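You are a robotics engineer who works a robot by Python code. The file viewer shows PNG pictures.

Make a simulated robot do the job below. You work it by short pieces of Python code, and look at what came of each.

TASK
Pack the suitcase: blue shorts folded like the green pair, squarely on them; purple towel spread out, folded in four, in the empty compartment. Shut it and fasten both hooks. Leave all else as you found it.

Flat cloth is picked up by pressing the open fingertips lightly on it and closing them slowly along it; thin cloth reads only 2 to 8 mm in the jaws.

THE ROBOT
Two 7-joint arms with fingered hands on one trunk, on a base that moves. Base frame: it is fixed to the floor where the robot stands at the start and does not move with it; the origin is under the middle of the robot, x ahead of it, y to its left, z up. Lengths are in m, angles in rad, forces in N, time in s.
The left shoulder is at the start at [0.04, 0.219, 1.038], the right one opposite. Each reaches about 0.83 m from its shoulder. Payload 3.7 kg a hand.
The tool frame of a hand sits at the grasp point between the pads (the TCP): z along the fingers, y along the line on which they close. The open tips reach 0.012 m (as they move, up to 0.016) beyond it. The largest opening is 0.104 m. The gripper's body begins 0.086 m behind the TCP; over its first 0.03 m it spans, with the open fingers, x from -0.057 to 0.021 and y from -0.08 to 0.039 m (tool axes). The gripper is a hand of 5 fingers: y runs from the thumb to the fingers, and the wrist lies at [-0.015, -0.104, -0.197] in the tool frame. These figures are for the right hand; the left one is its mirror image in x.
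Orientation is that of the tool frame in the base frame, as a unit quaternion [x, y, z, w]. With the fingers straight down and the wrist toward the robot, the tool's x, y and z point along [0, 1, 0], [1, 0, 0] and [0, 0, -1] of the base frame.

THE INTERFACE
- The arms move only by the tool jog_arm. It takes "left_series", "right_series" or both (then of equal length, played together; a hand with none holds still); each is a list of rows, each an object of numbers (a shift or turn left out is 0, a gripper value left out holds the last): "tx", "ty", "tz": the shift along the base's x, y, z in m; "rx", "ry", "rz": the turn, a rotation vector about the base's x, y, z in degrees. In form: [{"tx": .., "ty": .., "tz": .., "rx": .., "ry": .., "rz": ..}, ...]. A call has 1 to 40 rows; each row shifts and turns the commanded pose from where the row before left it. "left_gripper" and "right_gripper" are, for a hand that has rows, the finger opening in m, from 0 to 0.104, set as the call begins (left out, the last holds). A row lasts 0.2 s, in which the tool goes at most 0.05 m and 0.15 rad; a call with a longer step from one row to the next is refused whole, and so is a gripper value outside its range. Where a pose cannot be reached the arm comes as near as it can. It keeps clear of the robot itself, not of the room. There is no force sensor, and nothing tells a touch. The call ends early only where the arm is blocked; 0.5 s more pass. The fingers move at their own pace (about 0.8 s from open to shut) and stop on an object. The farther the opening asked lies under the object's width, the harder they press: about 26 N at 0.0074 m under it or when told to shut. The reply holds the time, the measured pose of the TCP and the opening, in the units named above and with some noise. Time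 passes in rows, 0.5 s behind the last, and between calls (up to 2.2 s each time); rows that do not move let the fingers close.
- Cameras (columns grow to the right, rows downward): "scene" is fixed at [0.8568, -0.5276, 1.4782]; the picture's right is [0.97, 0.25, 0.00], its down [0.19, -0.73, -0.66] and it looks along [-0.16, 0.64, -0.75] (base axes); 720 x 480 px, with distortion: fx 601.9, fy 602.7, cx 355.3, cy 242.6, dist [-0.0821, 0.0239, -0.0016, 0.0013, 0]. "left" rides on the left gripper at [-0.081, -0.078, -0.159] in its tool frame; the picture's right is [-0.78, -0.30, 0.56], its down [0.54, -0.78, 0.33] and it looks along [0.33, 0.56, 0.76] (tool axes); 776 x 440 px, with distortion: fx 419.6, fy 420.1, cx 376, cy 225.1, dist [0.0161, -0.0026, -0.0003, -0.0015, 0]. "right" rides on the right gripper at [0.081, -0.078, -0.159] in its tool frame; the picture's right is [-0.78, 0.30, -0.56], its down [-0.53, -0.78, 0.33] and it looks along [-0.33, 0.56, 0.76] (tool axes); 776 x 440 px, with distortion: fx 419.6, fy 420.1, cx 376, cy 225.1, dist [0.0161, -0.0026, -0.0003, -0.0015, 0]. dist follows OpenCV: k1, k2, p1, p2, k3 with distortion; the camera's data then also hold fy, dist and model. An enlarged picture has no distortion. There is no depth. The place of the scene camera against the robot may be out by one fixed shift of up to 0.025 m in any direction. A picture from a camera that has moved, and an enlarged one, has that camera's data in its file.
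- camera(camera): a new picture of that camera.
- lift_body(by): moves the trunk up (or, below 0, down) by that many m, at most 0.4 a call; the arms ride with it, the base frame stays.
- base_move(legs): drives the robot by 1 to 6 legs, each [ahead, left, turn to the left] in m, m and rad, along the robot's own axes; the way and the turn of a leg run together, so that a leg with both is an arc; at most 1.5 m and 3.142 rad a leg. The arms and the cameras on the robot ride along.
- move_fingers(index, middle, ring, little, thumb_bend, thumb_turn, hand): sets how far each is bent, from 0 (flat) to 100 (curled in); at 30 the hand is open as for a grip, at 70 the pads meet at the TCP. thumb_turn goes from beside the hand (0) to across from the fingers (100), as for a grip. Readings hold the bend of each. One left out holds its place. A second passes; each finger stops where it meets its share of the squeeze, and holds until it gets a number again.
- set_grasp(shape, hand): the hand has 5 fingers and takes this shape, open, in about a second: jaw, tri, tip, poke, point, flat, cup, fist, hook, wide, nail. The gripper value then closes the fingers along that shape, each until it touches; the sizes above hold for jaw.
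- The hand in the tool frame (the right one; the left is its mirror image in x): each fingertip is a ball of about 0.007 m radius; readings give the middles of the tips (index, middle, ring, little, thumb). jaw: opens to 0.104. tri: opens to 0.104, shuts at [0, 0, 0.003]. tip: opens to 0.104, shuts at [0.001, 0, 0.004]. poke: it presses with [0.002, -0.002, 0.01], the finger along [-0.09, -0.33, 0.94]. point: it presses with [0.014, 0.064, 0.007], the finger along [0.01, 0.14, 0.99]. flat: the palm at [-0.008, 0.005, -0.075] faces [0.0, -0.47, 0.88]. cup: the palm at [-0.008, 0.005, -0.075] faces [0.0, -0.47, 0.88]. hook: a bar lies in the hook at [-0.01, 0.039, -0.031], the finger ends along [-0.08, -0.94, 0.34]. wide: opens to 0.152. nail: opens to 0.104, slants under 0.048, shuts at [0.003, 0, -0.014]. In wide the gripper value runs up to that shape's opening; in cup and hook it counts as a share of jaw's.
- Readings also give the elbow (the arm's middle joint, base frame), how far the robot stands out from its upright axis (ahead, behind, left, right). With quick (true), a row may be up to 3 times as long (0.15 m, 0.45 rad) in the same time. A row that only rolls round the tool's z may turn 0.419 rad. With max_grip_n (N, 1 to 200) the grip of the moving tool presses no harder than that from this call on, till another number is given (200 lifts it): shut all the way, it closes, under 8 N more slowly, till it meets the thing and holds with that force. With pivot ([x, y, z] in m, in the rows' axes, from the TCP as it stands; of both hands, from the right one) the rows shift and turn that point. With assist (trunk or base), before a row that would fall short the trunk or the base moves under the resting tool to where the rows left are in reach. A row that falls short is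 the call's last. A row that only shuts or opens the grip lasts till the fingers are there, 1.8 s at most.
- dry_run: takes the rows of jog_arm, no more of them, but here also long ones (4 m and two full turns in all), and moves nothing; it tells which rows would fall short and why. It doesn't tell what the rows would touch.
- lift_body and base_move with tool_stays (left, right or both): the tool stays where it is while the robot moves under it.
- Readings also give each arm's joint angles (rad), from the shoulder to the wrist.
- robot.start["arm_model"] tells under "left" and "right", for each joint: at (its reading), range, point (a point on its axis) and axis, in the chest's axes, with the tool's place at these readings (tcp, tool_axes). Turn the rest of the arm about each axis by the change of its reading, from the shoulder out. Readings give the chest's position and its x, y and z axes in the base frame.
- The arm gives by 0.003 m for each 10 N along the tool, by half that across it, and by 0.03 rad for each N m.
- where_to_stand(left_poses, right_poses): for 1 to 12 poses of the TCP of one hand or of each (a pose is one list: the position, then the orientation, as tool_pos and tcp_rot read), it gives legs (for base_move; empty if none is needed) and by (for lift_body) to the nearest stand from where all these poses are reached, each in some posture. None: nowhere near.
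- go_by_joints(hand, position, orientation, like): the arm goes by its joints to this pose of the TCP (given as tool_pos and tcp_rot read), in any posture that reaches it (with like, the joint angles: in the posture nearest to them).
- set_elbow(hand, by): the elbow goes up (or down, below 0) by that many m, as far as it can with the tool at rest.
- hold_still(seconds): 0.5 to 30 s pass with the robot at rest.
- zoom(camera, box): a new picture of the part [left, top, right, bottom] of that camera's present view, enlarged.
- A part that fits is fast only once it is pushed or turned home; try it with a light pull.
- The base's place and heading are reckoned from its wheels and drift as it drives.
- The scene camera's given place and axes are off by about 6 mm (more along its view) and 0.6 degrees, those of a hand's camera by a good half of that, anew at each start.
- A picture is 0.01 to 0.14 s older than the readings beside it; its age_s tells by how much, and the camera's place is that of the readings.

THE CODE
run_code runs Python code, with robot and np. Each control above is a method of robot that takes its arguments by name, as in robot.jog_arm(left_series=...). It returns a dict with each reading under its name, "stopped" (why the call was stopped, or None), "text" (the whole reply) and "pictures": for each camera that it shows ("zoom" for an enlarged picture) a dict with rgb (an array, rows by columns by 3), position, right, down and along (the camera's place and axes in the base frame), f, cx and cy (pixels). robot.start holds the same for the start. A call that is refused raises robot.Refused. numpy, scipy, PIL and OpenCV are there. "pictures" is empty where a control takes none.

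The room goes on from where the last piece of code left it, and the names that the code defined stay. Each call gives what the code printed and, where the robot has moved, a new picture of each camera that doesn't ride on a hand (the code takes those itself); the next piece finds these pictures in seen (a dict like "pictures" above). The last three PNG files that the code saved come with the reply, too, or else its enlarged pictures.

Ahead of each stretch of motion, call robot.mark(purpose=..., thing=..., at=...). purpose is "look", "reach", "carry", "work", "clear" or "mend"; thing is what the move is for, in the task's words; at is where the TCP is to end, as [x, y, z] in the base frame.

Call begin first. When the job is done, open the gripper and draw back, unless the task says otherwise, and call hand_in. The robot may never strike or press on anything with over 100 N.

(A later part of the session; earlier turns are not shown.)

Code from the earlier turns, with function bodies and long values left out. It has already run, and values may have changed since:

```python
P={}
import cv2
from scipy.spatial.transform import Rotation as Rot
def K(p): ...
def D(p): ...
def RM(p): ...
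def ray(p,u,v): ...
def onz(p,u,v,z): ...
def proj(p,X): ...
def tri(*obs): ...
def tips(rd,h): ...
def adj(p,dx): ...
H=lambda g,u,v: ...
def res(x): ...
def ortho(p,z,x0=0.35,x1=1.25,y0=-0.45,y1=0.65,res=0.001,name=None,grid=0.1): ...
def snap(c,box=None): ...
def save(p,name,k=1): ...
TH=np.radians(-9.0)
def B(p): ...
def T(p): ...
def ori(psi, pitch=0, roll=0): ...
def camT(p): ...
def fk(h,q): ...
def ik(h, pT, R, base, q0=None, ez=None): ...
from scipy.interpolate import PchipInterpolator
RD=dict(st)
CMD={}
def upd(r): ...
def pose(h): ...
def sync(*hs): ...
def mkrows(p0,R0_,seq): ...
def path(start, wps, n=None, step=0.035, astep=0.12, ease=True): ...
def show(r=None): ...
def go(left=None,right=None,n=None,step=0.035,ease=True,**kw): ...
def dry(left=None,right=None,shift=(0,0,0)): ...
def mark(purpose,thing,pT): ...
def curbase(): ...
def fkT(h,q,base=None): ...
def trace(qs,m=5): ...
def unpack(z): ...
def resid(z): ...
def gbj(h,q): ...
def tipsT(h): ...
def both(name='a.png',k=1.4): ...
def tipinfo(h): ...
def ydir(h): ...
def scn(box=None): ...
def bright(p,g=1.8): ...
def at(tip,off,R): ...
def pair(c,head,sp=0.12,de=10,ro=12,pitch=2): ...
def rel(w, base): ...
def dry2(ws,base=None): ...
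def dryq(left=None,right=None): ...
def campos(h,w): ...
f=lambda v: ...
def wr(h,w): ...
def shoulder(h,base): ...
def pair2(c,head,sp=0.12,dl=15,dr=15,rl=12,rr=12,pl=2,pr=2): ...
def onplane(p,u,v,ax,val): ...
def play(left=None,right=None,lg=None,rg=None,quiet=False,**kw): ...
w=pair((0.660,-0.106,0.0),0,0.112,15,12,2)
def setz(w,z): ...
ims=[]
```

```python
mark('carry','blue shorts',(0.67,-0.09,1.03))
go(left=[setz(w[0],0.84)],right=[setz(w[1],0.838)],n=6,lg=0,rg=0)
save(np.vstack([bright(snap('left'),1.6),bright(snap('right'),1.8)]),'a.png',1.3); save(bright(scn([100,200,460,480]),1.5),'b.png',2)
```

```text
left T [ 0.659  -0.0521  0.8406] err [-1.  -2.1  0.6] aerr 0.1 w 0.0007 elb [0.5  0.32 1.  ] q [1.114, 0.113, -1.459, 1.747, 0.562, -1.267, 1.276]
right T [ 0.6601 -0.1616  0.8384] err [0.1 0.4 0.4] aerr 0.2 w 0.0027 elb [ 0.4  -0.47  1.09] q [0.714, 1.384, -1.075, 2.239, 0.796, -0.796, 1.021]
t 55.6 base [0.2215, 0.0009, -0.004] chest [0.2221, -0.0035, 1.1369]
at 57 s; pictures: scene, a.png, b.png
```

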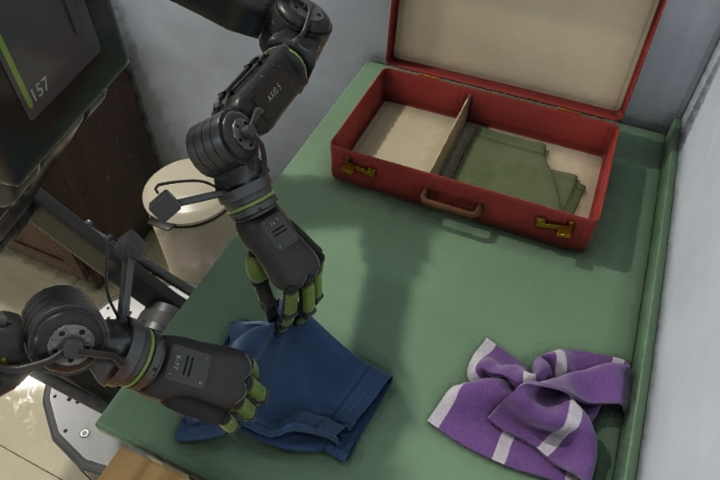

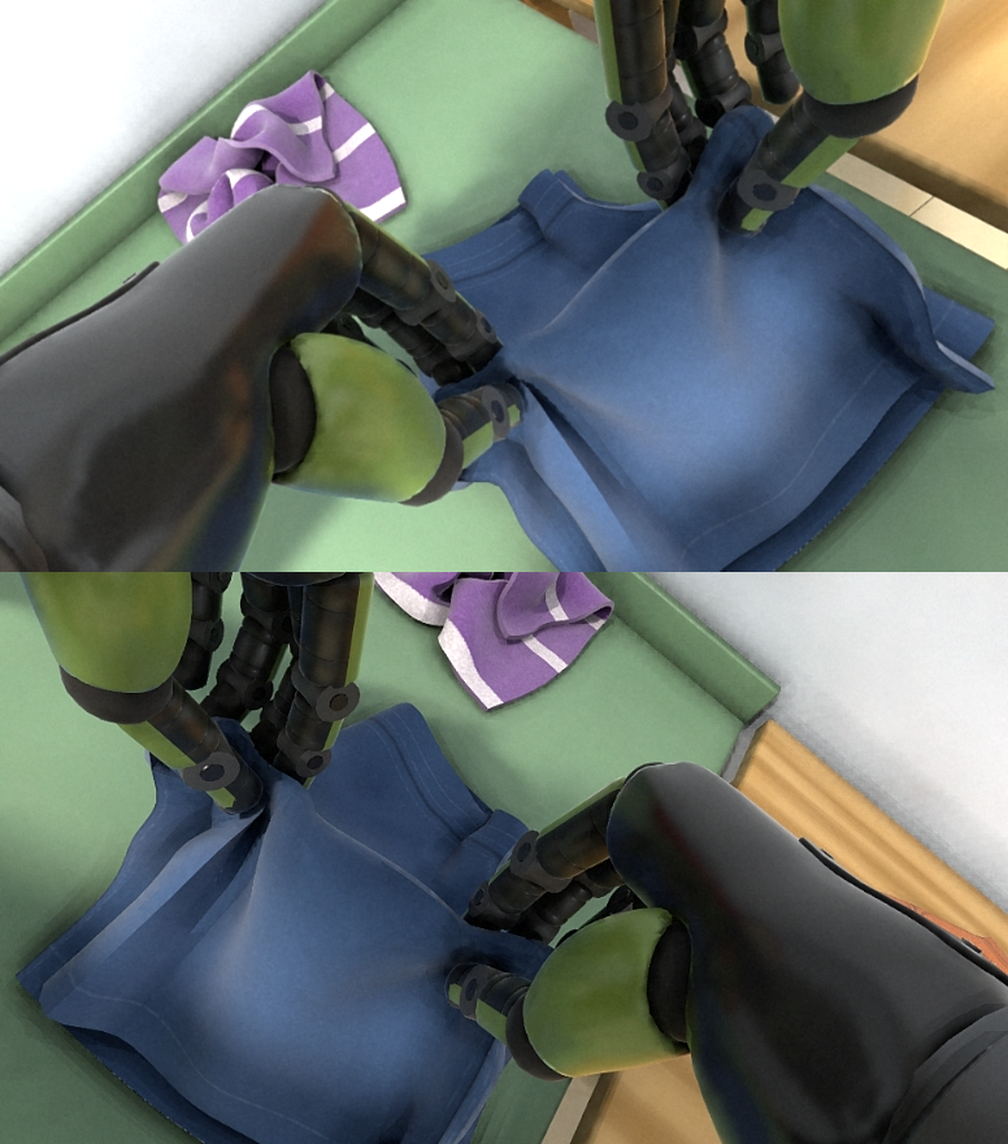

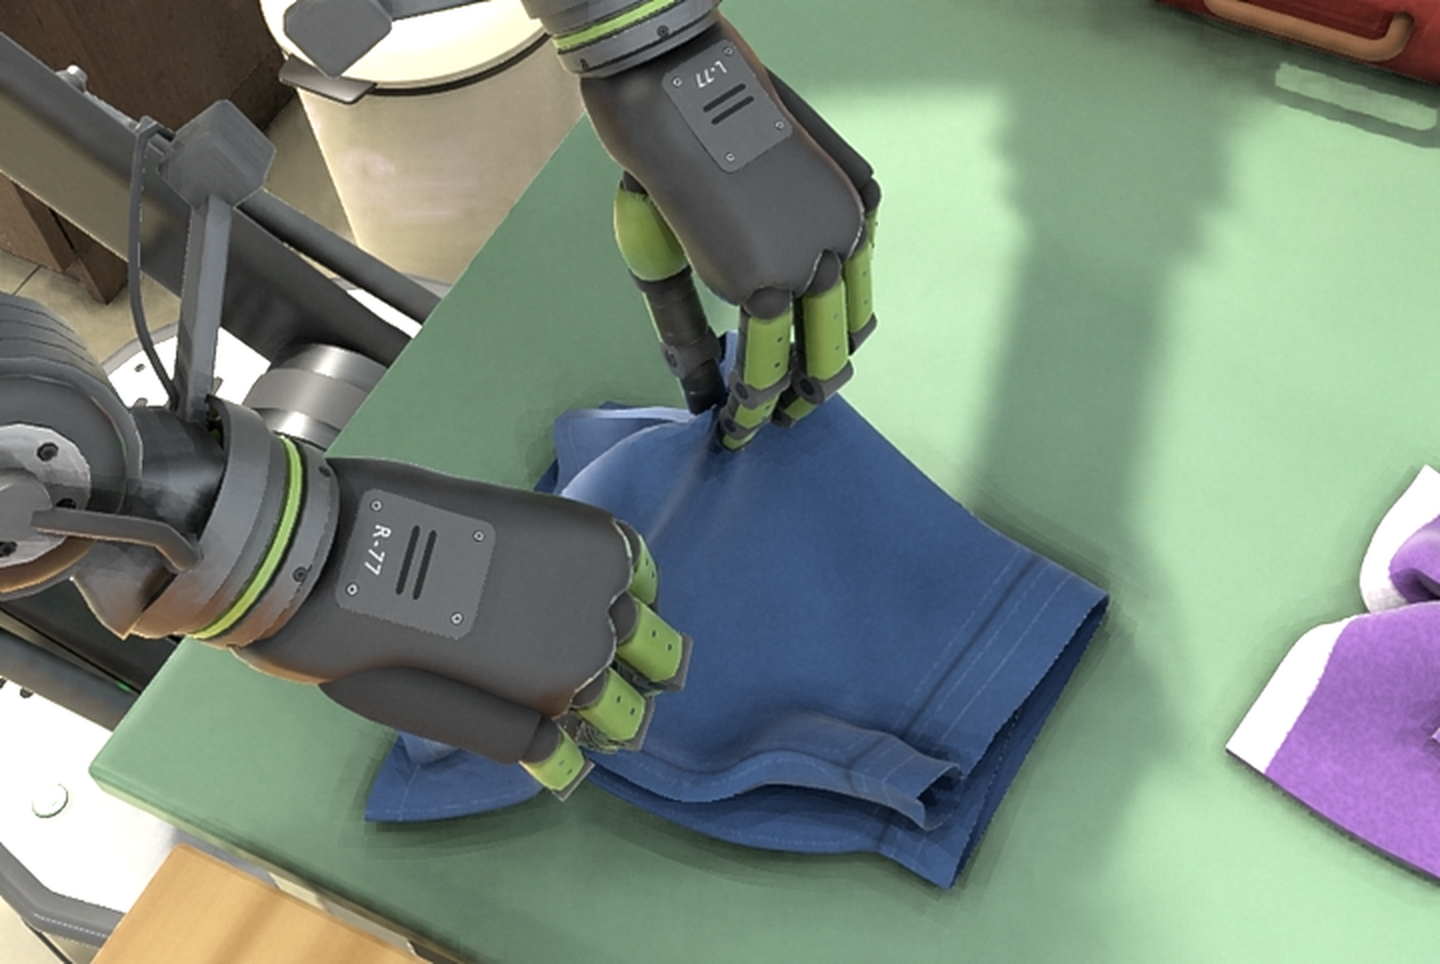

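```python
w1=pair2((0.675,-0.10,0.93),0,0.113,15,15,12,12)
w2=pair2((0.72,-0.04,1.025),22,0.114,19,11,15,9,pl=8,pr=12)
_=dry2([w1,w2])
go(left=[w1[0],w2[0]],right=[w1[1],w2[1]],n=12,lg=0,rg=0)
save(np.vstack([bright(snap('left'),1.6),bright(snap('right'),1.8)]),'a.png',1.3); save(bright(scn([100,120,480,440]),1.5),'b.png',2)
```

```text
['every row is in reach']
left T [0.6979 0.0112 1.0253] err [-0.7 -1.6  0.3] aerr 0.2 w 0.0 elb [0.53 0.33 1.1 ] q [1.415, 0.155, -1.203, 1.864, 0.738, -1.655, 1.433]
right T [ 0.7417 -0.0922  1.0245] err [ 0.3  0.6 -0.5] aerr 0.3 w 0.0026 elb [ 0.48 -0.43  1.09] q [1.18, 1.096, -0.89, 2.039, 1.276, -1.122, 0.497]
t 62.1 base [0.2215, 0.0009, -0.004] chest [0.2231, -0.003, 1.137]
at 63 s; pictures: scene, a.png, b.png
```

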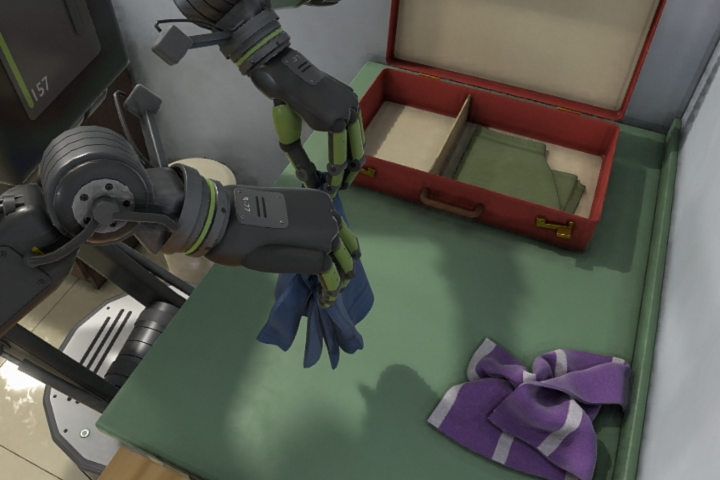

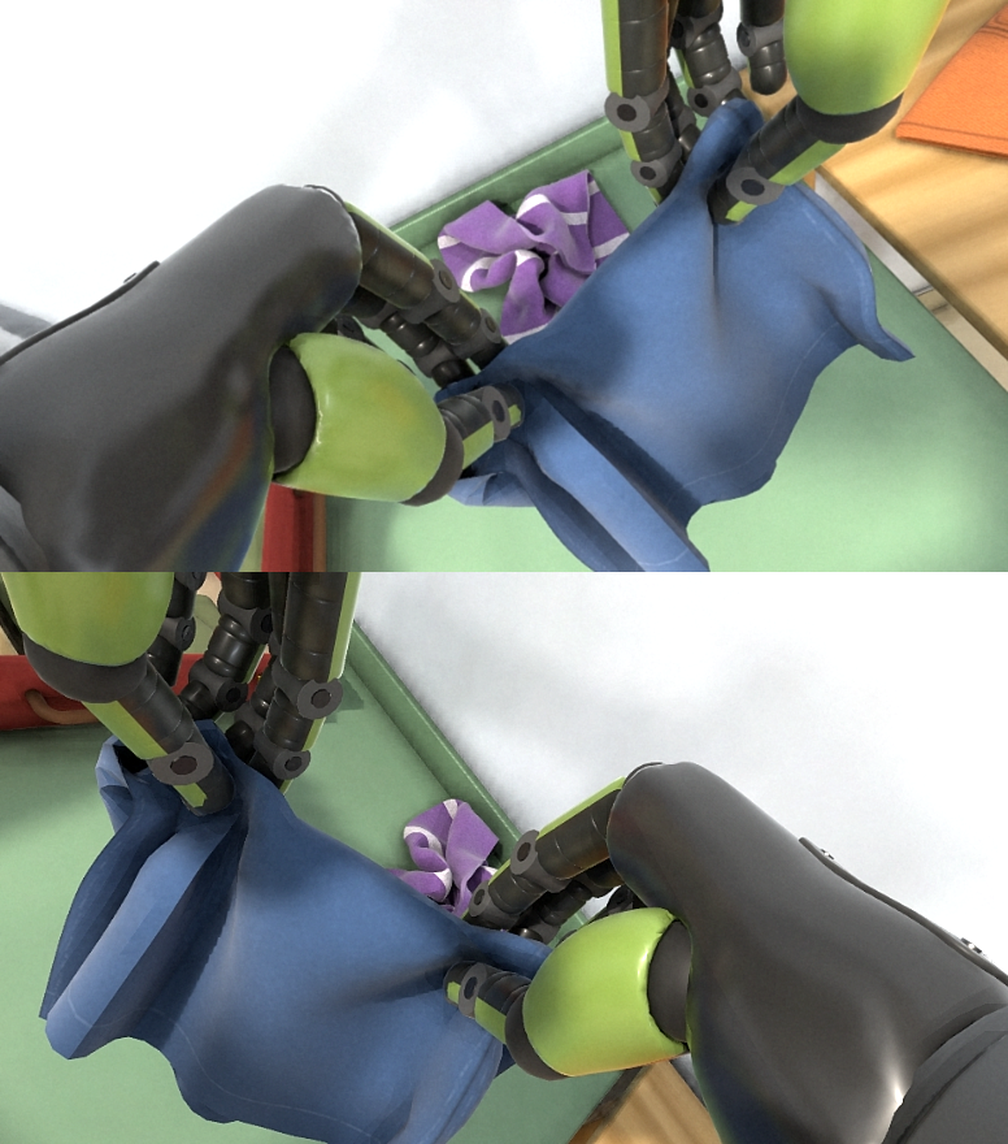

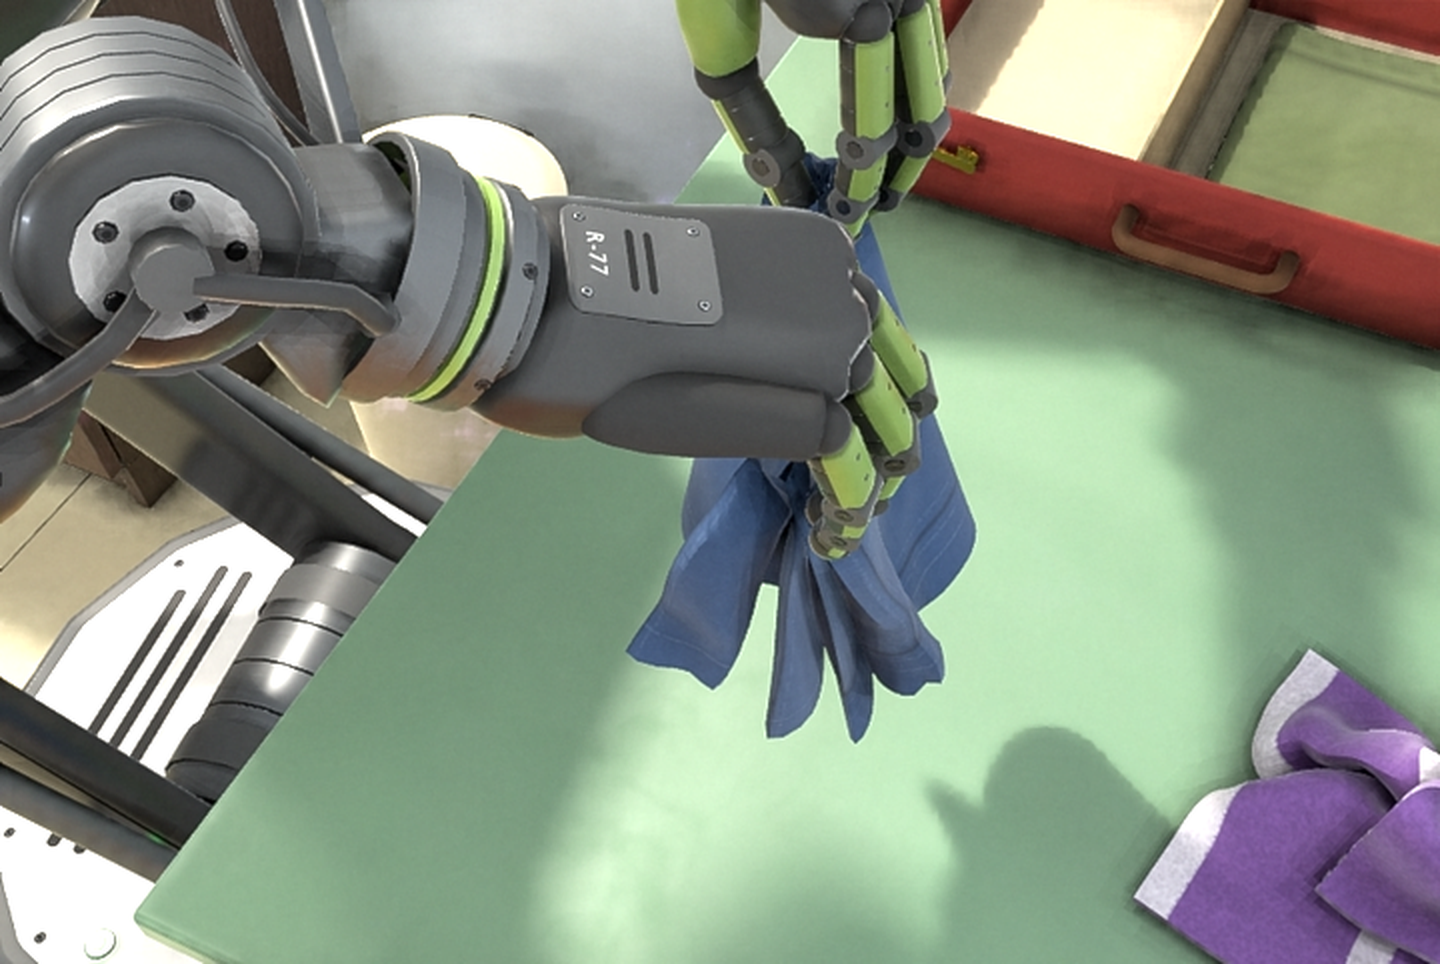

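```python
FB=(0.385,0.13,28,1.137)
kw=dict(sp=0.115,dl=22,dr=7,rl=17,rr=6)
UC=0.862
above=pair2((UC,0.41,1.02),90,pl=28,pr=30,**kw)
lay=[above,pair2((UC,0.49,0.95),90,pl=35,pr=35,**kw),pair2((UC,0.43,0.87),90,pl=38,pr=38,**kw),pair2((UC,0.36,0.82),90,pl=28,pr=28,**kw)]
for w_ in lay: print('wr',wr('left',w_[0]).round(2),wr('right',w_[1]).round(2),'cam gap',np.linalg.norm(campos('left',w_[0])-campos('right',w_[1])).round(3),np.linalg.norm(wr('right',w_[1])-shoulder('right',FB)).round(3))
r=dry2(lay,FB)
```

```text
wr [0.7  0.26 1.15] [0.97 0.23 1.14] cam gap 0.063 0.523
wr [0.7  0.33 1.06] [0.97 0.3  1.05] cam gap 0.062 0.569
wr [0.7  0.26 0.97] [0.97 0.23 0.96] cam gap 0.062 0.554
wr [0.7  0.21 0.95] [0.97 0.18 0.95] cam gap 0.062 0.536
['every row is in reach']
at 63 s; pictures: scene
```

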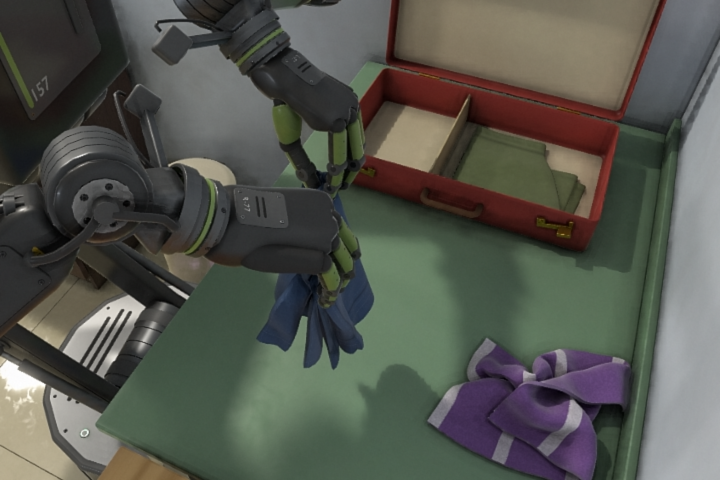

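```python
def pv(c,head,sp=0.115,dl=22,dr=7,rl=17,rr=6,pl=30,pr=30): return np.r_[c,head,sp,dl,dr,rl,rr,pl,pr].astype(float)
def pw(v): return pair2(v[:3],*v[3:])
def pairpath(vs,n):
    vs=np.array(vs); d=np.maximum(np.linalg.norm(np.diff(vs[:,:3],axis=0),axis=1)/0.03,np.abs(np.diff(vs[:,[3,9,10]],axis=0)).max(1)/6)+1e-3
    t=np.r_[0,np.cumsum(d)]; f=PchipInterpolator(t,vs); a=np.arange(1,n+1)/n; a=0.7*a+0.3*(1-np.cos(np.pi*a))/2
    ws=[pw(f(k*t[-1])) for k in a]; return [w[0] for w in ws],[w[1] for w in ws]
V=pv((0.72,-0.04,1.025),22,0.114,19,11,15,9,8,12)
cb=curbase(); cen=rel(((UC,0.41,1.02),Rot.identity()),FB)[0]; print(cen)
V1=pv(cen,90+cb[2]-FB[2],pl=28,pr=30)
a,b=pairpath([V,V1],12); print([np.linalg.norm(campos('left',i)-campos('right',j)).round(3) for i,j in zip(a,b)])
mark('carry','blue shorts',(UC,0.41,1.02))
play(a,b,lg=0,rg=0); V=V1
def tofuture(p,base):
    cb=curbase(); Rd=Rot.from_euler('z',base[2]-cb[2],degrees=True); return Rd.apply(np.array(p)-[cb[0],cb[1],cb[3]])+[base[0],base[1],base[3]]
print('future elbows',tofuture(T(RD['left_elbow']),FB).round(3),tofuture(T(RD['right_elbow']),FB).round(3))
save(np.vstack([bright(snap('left'),1.4),bright(snap('right'),1.6)]),'a.png',1.3); save(bright(scn([220,40,540,300]),1.5),'b.png',2)
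```

```text
[0.76342747 0.1392171  1.02      ]
[np.float64(0.067), np.float64(0.067), np.float64(0.066), np.float64(0.066), np.float64(0.066), np.float64(0.065), np.float64(0.065), np.float64(0.064), np.float64(0.064), np.float64(0.064), np.float64(0.063), np.float64(0.063)]
left T [0.7091 0.1578 1.0211] err [-0.1 -0.4  1.1] aerr 0.4 w 0.0 elb [0.52 0.33 1.22] q [1.852, 0.162, -1.799, 1.888, 0.89, -2.0, 2.241]
right T [0.817  0.1233 1.0192] err [-0.8  3.  -0.8] aerr 0.4 w 0.0014 elb [ 0.59 -0.25  1.04] q [1.21, 0.414, -0.874, 1.239, 1.772, -0.995, -0.703]
t 66.0 base [0.2215, 0.0009, -0.004] chest [0.224, -0.0017, 1.137]
future elbows [0.568 0.513 1.221] [ 0.822 -0.012  1.044]
at 67 s; pictures: scene, a.png, b.png
```

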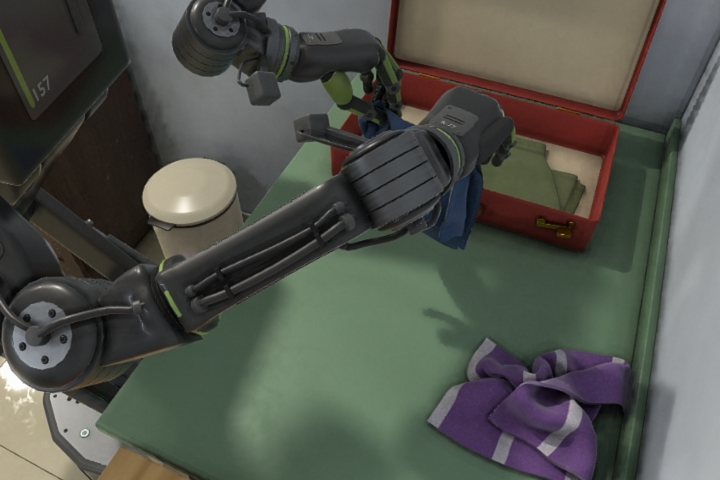

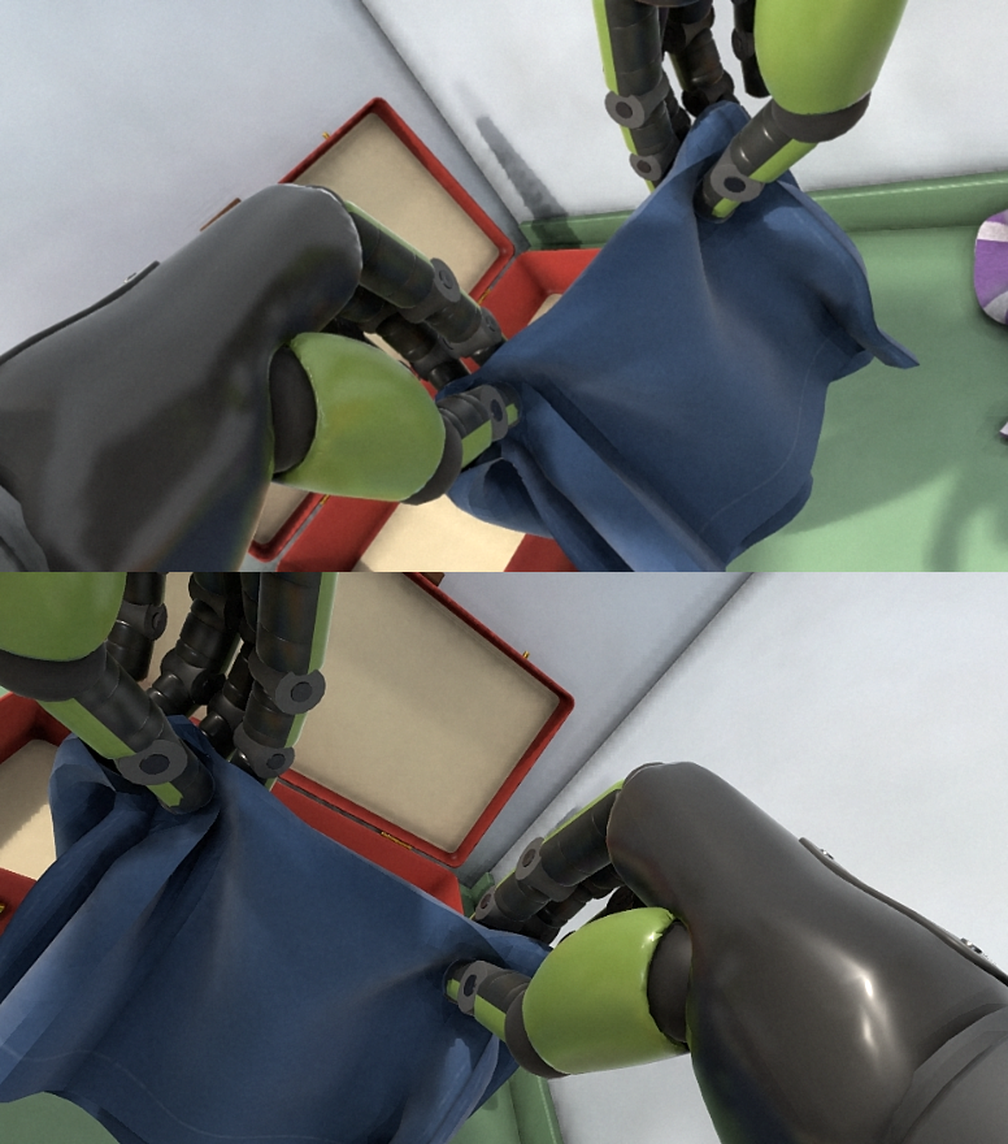

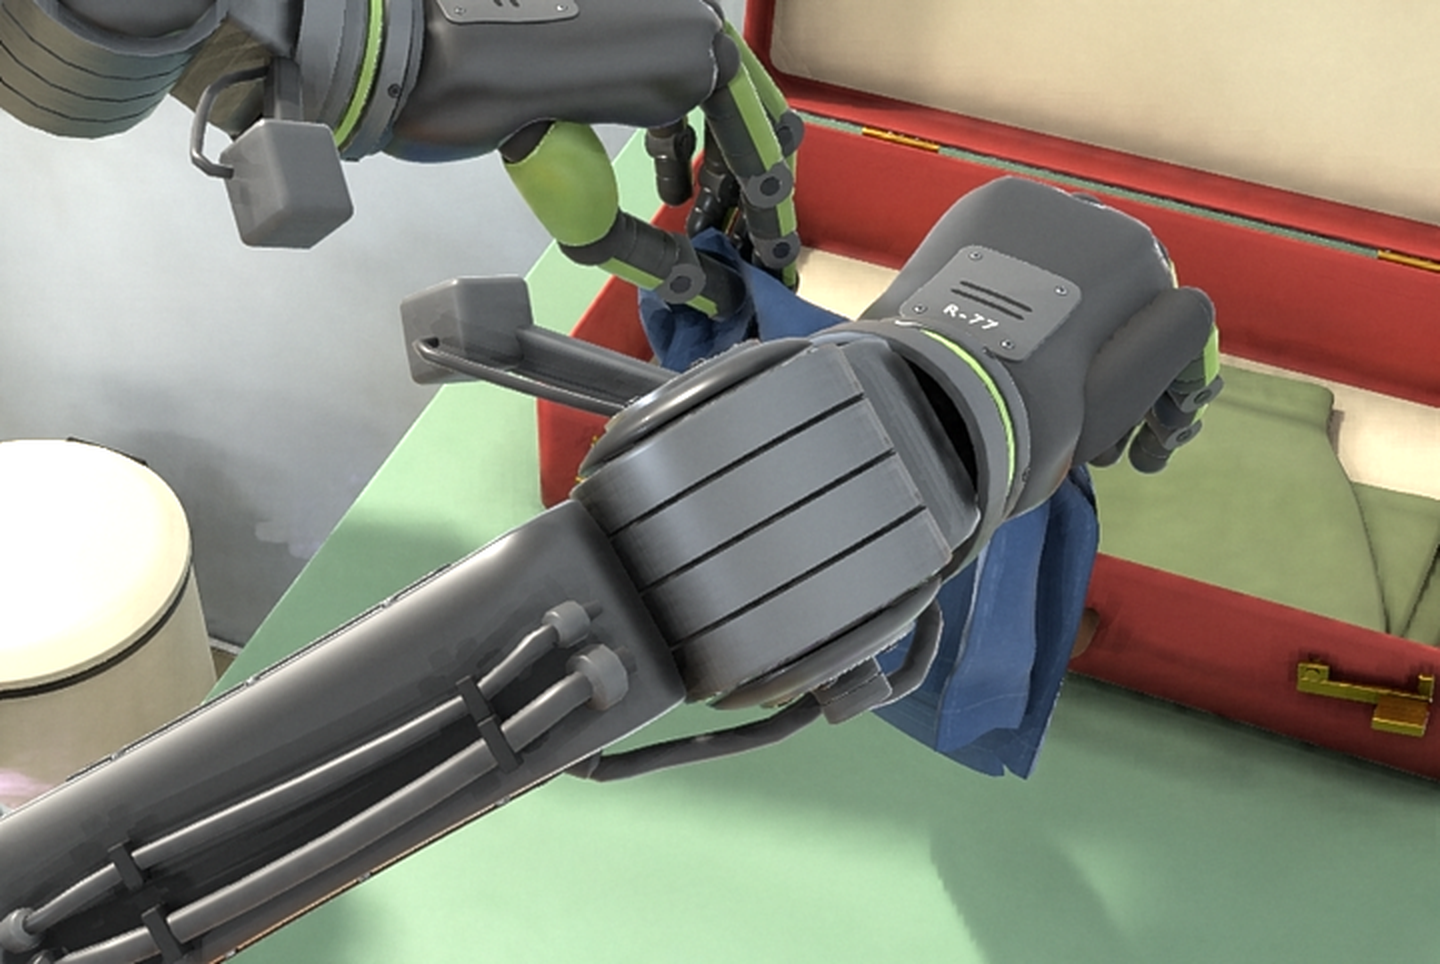

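```python
def basenow():
    b=RD['robot x, y, heading']; p=T([b[0],b[1],0]); return np.array([p[0],p[1],np.degrees(b[2]-TH)])
def leg(tg):
    b=basenow(); th=np.radians(tg[2]-b[2]); d=Rot.from_euler('z',-(np.radians(b[2])+th/2)).apply([tg[0]-b[0],tg[1]-b[1],0])/np.sinc(th/2/np.pi)
    return [float(d[0]),float(d[1]),float(th)]
def drive(tg,**kw):
    b0=basenow(); lg_=leg(tg); print('leg',np.round(lg_,3)); r=upd(robot.base_move(legs=[lg_],**kw)); b1=basenow()
    Rd=Rot.from_euler('z',b1[2]-b0[2],degrees=True)
    for h in('left','right'):
        if kw.get('tool_stays') in(h,'both'): continue
        CMD[h]=(Rd.apply(CMD[h][0]-[b0[0],b0[1],0])+[b1[0],b1[1],0],Rd*CMD[h][1])
    print('base now',b1.round(3)); show(r); return r
r=drive((0.383,0.13,28))
P['s1']=scn(); both('a.png'); save(bright(scn([320,0,640,260]),1.5),'b.png',2)
```

```text
leg [0.187 0.038 0.336]
base now [ 0.378  0.123 28.022]
left T [0.8018 0.4054 1.0211] err [1.2 4.6 1.1] aerr 0.4 w 0.0 elb [0.57 0.51 1.22] q [1.852, 0.161, -1.799, 1.888, 0.89, -2.002, 2.241]
right T [0.9149 0.4078 1.0192] err [-0.7  7.  -0.8] aerr 0.2 w 0.001 elb [ 0.82 -0.02  1.04] q [1.208, 0.415, -0.874, 1.243, 1.77, -0.993, -0.703]
t 68.9 base [0.3926, 0.0627, 0.332] chest [0.3978, 0.0657, 1.1368]
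at 70 s; pictures: scene, a.png, b.png
```

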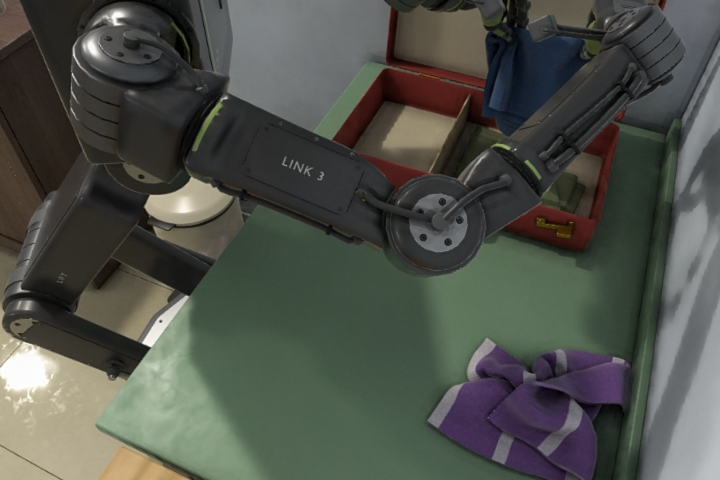

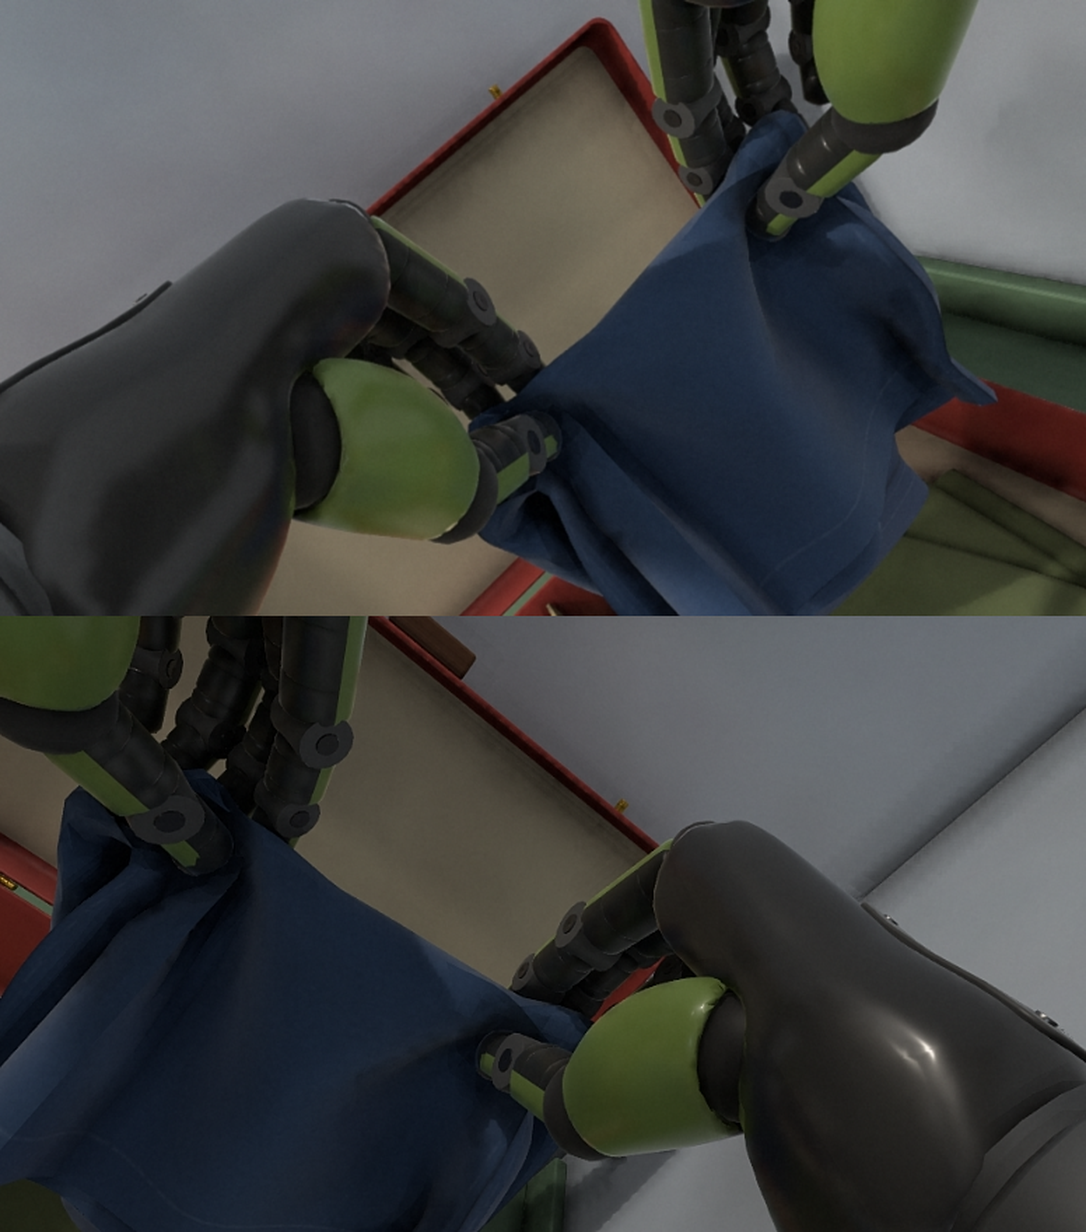

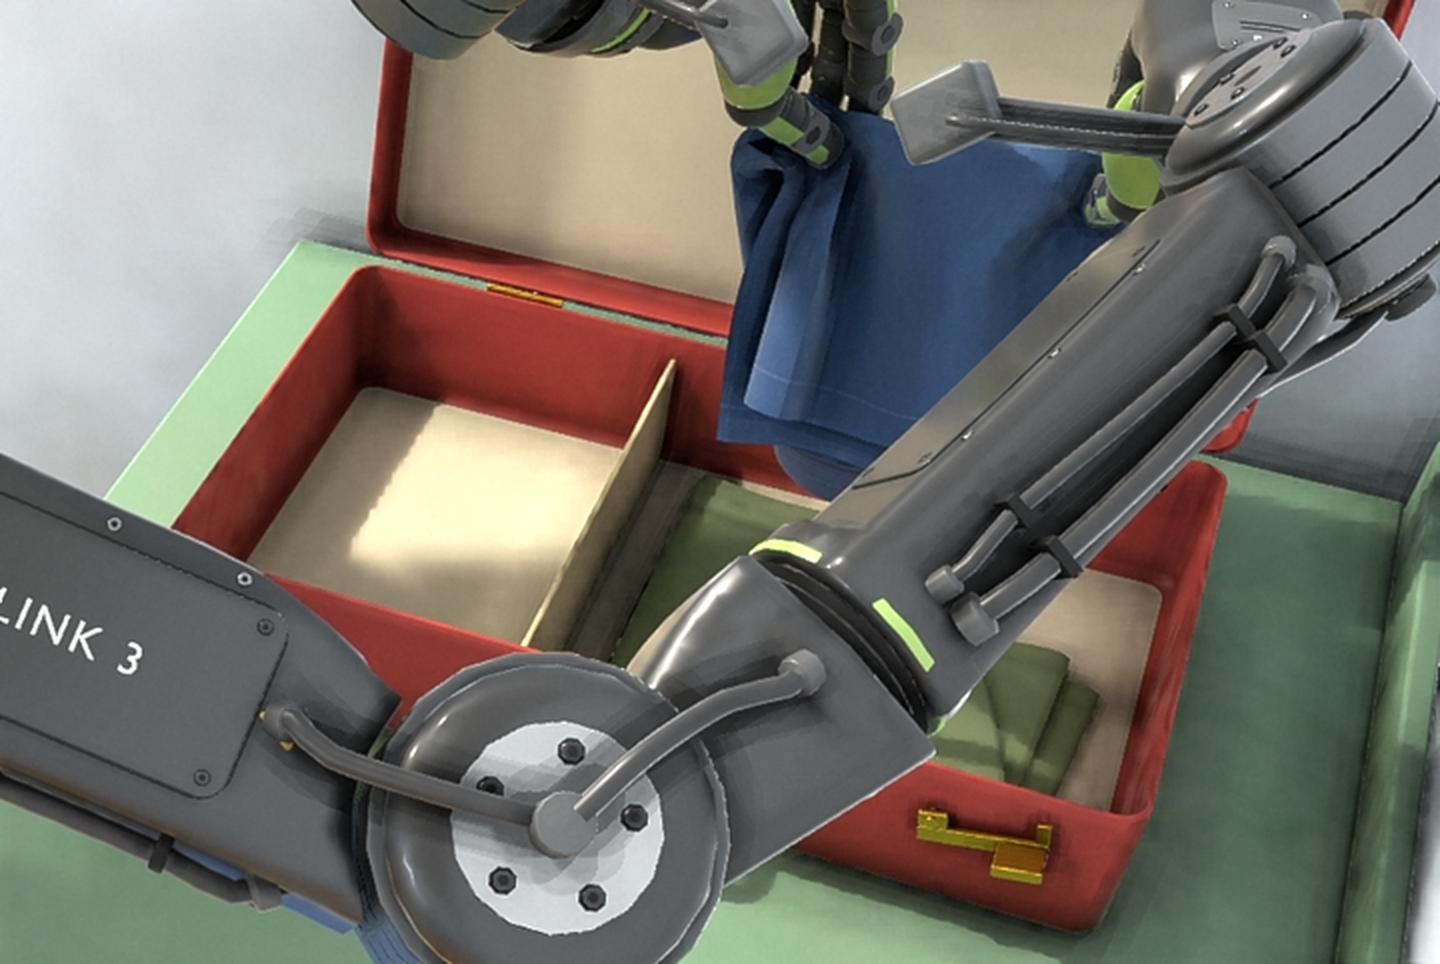

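```python
for h in('left','right'): CMD[h]=(pose(h)[0],CMD[h][1])
sz=scn([320,0,640,260]); pl_,pr_=P['l'],P['r']
print('gr2 by left',onz(pl_,953/1.4,470/1.4,0.757).round(3),'gr1',onz(pl_,931/1.4,482/1.4,0.759).round(3))
print('lid corner by left',onplane(pl_,597/1.4,18/1.4,0,1.012).round(3))
print('peg',tri((pl_,492/1.4,90/1.4),(pr_,623/1.4,(803-616)/1.4)))
print('thumbs in scene',proj(sz,[tipsT('left')[4],tipsT('right')[4]])*2, 'index',proj(sz,tipsT('left')[0])*2)
print('hinge by right',onz(pr_,8/1.4,(882-616)/1.4,0.826).round(3),'scene',onz(sz,525/2,296/2,0.826).round(3))
im=bright(sz,1.5).copy()
for q in proj(sz,np.vstack([tipsT('left'),tipsT('right')])): cv2.circle(im,(int(q[0]),int(q[1])),2,(255,0,0),-1)
save(im[:260,300:],'a.png',3)
```

```text
gr2 by left [0.971 0.438 0.757] gr1 [0.957 0.441 0.759]
lid corner by left [1.012 0.624 1.064]
peg (array([0.9254, 0.6256, 1.07  ]), [0.0025, 0.0025])
thumbs in scene [[ 792.96839377  150.67545817]
 [1071.65160117  217.36013126]] index [[832.35205014 134.22498416]]
hinge by right [0.669 0.539 0.826] scene [0.661 0.547 0.826]
at 73 s; pictures: a.png
```

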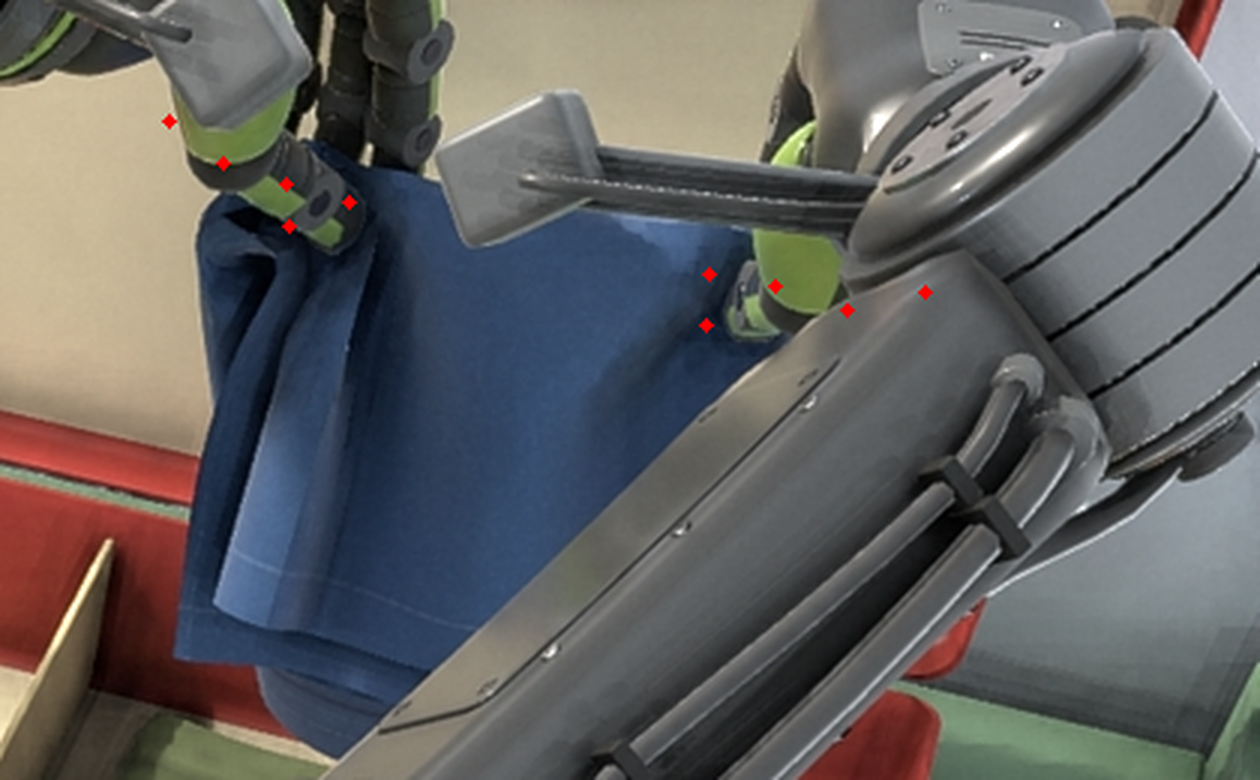

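```python
OFF=np.array([0.015,0.003,0])   # true = told + OFF
cen=(CMD['left'][0]+CMD['right'][0])/2; V=pv(cen,90,pl=28,pr=30); print(cen,[ (np.degrees((pw(V)[i][1]*CMD[h][1].inv()).magnitude()).round(2),(pw(V)[i][0]-CMD[h][0]).round(4)) for i,h in enumerate(('left','right'))])
UC=0.861
Vs=[V,pv((UC,0.485,0.985),90,pl=30,pr=32),pv((UC,0.49,0.925),90,pl=33,pr=34),pv((UC,0.472,0.882),90,pl=36,pr=36)]
a,b=pairpath(Vs,14)
r=dryq(a,b)
if 'every row' in r['text']:
    mark('carry','blue shorts',(UC,0.375,0.808))
    play(a[:6],b[:6],lg=0,rg=0)
    e=T(RD['left_elbow'])+OFF; print('elbow true',e)
    if e[1]<0.53 or e[2]>1.16:
        play(a[6:],b[6:],lg=0,rg=0); V=Vs[-1]
    save(np.vstack([bright(snap('left'),1.8),bright(snap('right'),2.0)]),'a.png',1.3); save(bright(scn([400,20,640,240]),1.6),'b.png',2)
```

```text
[0.8583564  0.40663285 1.02015   ] [(np.float64(0.02), array([-0.001 ,  0.0012, -0.0009])), (np.float64(0.02), array([ 0.001 , -0.0012,  0.001 ]))]
['every row is in reach']
left T [0.8042 0.4841 0.9882] err [ 0.7  0.3 -0.1] aerr 0.4 w 0.0 elb [0.53 0.54 1.25] q [1.958, 0.276, -2.08, 1.911, 0.864, -1.745, 2.295]
right T [0.9169 0.4851 0.9879] err [-1.6  1.3 -0.4] aerr 0.4 w 0.001 elb [0.8  0.06 1.04] q [1.229, 0.176, -0.878, 0.923, 1.763, -0.934, -0.883]
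t 74.8 base [0.3926, 0.0627, 0.332] chest [0.3977, 0.0666, 1.1366]
elbow true [0.54947158 0.5400214  1.245     ]
left T [0.8046 0.4723 0.8823] err [1.1 0.3 0.3] aerr 0.4 w 0.0 elb [0.57 0.51 1.16] q [1.681, 0.143, -2.196, 1.792, 0.644, -1.838, 2.426]
right T [0.9178 0.4726 0.882 ] err [-0.7  0.6  0. ] aerr 0.5 w 0.001 elb [0.78 0.05 0.98] q [1.009, 0.15, -0.775, 0.838, 1.838, -0.887, -1.227]
t 76.9 base [0.3926, 0.0627, 0.332] chest [0.3976, 0.0661, 1.1372]
at 77 s; pictures: scene, a.png, b.png
```

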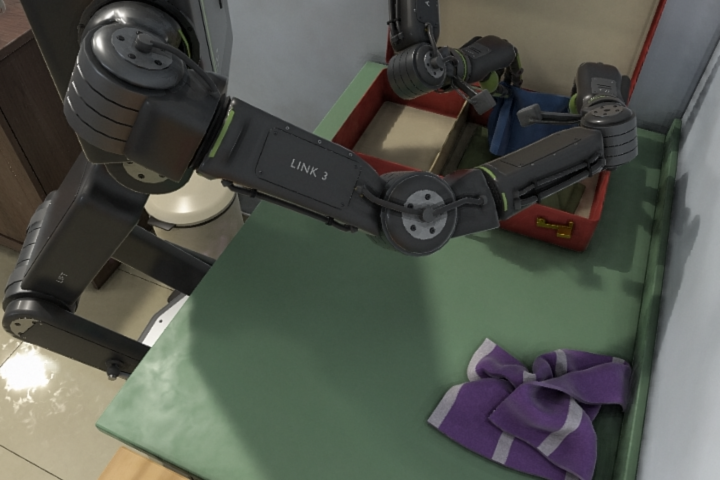

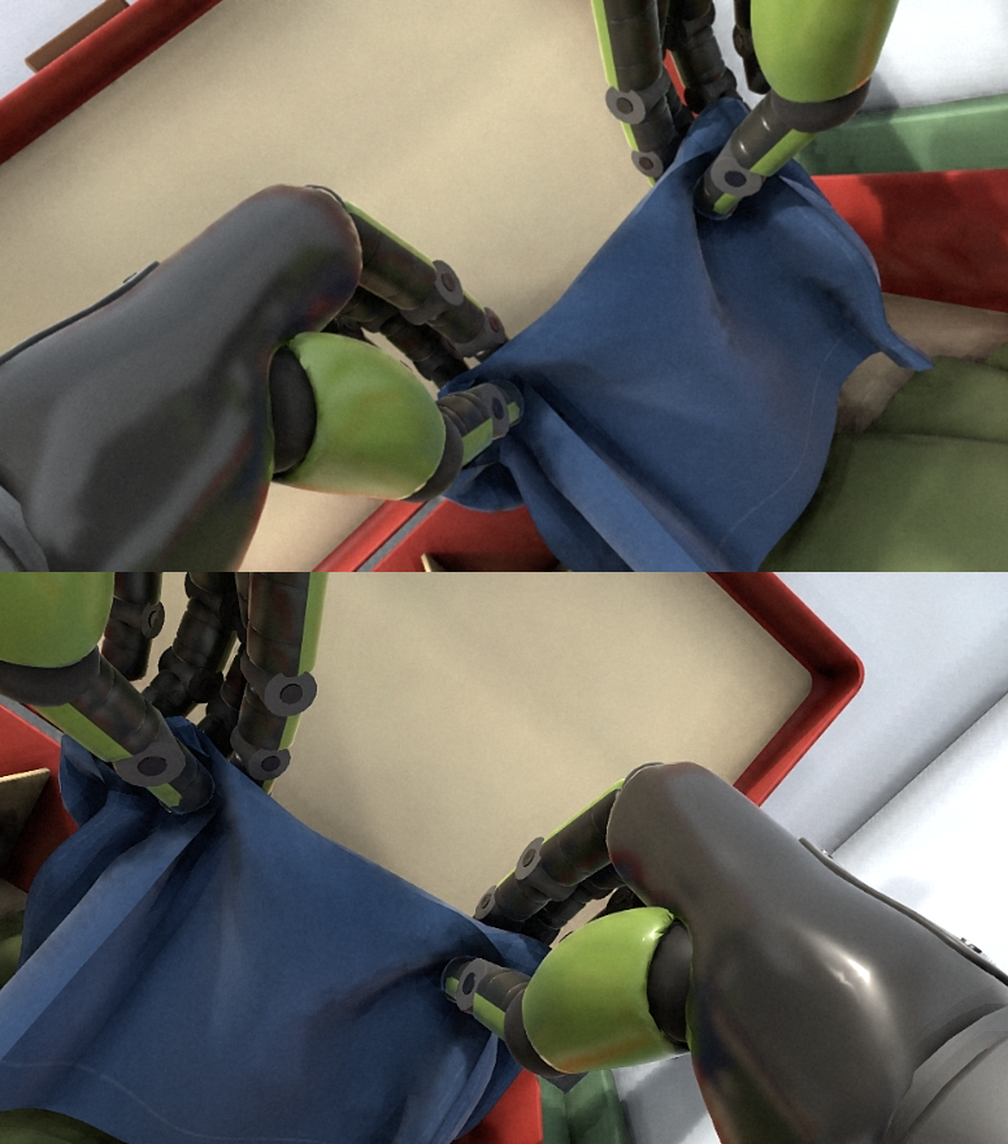

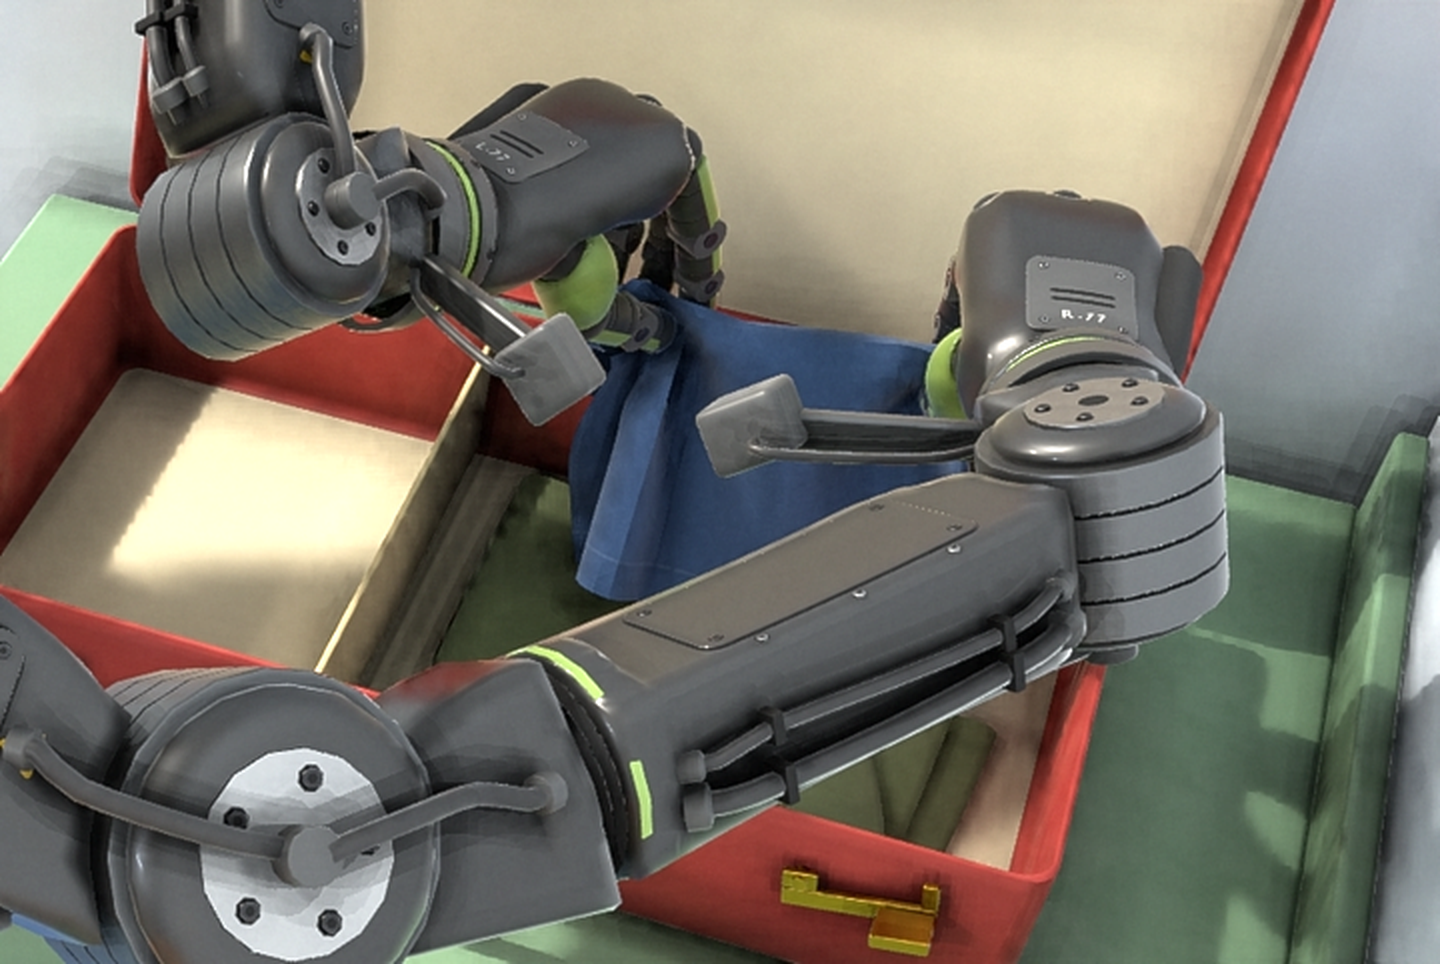

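```python
sz=scn([400,20,640,240])
print([onz(sz,578/2,582/2,z).round(3) for z in (0.78,0.79,0.80)],[onz(sz,640/2,598/2,z).round(3) for z in (0.78,0.79,0.80)])
Vs=[V,pv((UC,0.462,0.853),90,pl=37,pr=37),pv((UC,0.425,0.832),90,pl=34,pr=34)]
a,b=pairpath(Vs,7); r=dryq(a,b)
if 'every row' in r['text']:
    play(a,b,lg=0,rg=0); V=Vs[-1]
    save(np.vstack([bright(snap('left'),1.8),bright(snap('right'),2.0)]),'a.png',1.3); save(bright(scn([400,20,640,240]),1.6),'b.png',2)
```

```text
[array([0.815, 0.439, 0.78 ]), array([0.816, 0.427, 0.79 ]), array([0.818, 0.415, 0.8  ])] [array([0.84, 0.44, 0.78]), array([0.841, 0.428, 0.79 ]), array([0.843, 0.415, 0.8  ])]
['every row is in reach']
left T [0.8042 0.4249 0.8324] err [ 0.7 -0.1  0.4] aerr 0.7 w 0.0 elb [0.6  0.48 1.12] q [1.539, 0.017, -2.192, 1.681, 0.632, -1.878, 2.492]
right T [0.9171 0.426  0.832 ] err [-1.4  1.   0. ] aerr 0.7 w 0.001 elb [0.77 0.01 0.96] q [0.904, 0.253, -0.785, 0.922, 1.873, -0.894, -1.285]
t 79.4 base [0.3926, 0.0627, 0.332] chest [0.3974, 0.066, 1.1367]
at 79 s; pictures: scene, a.png, b.png
```

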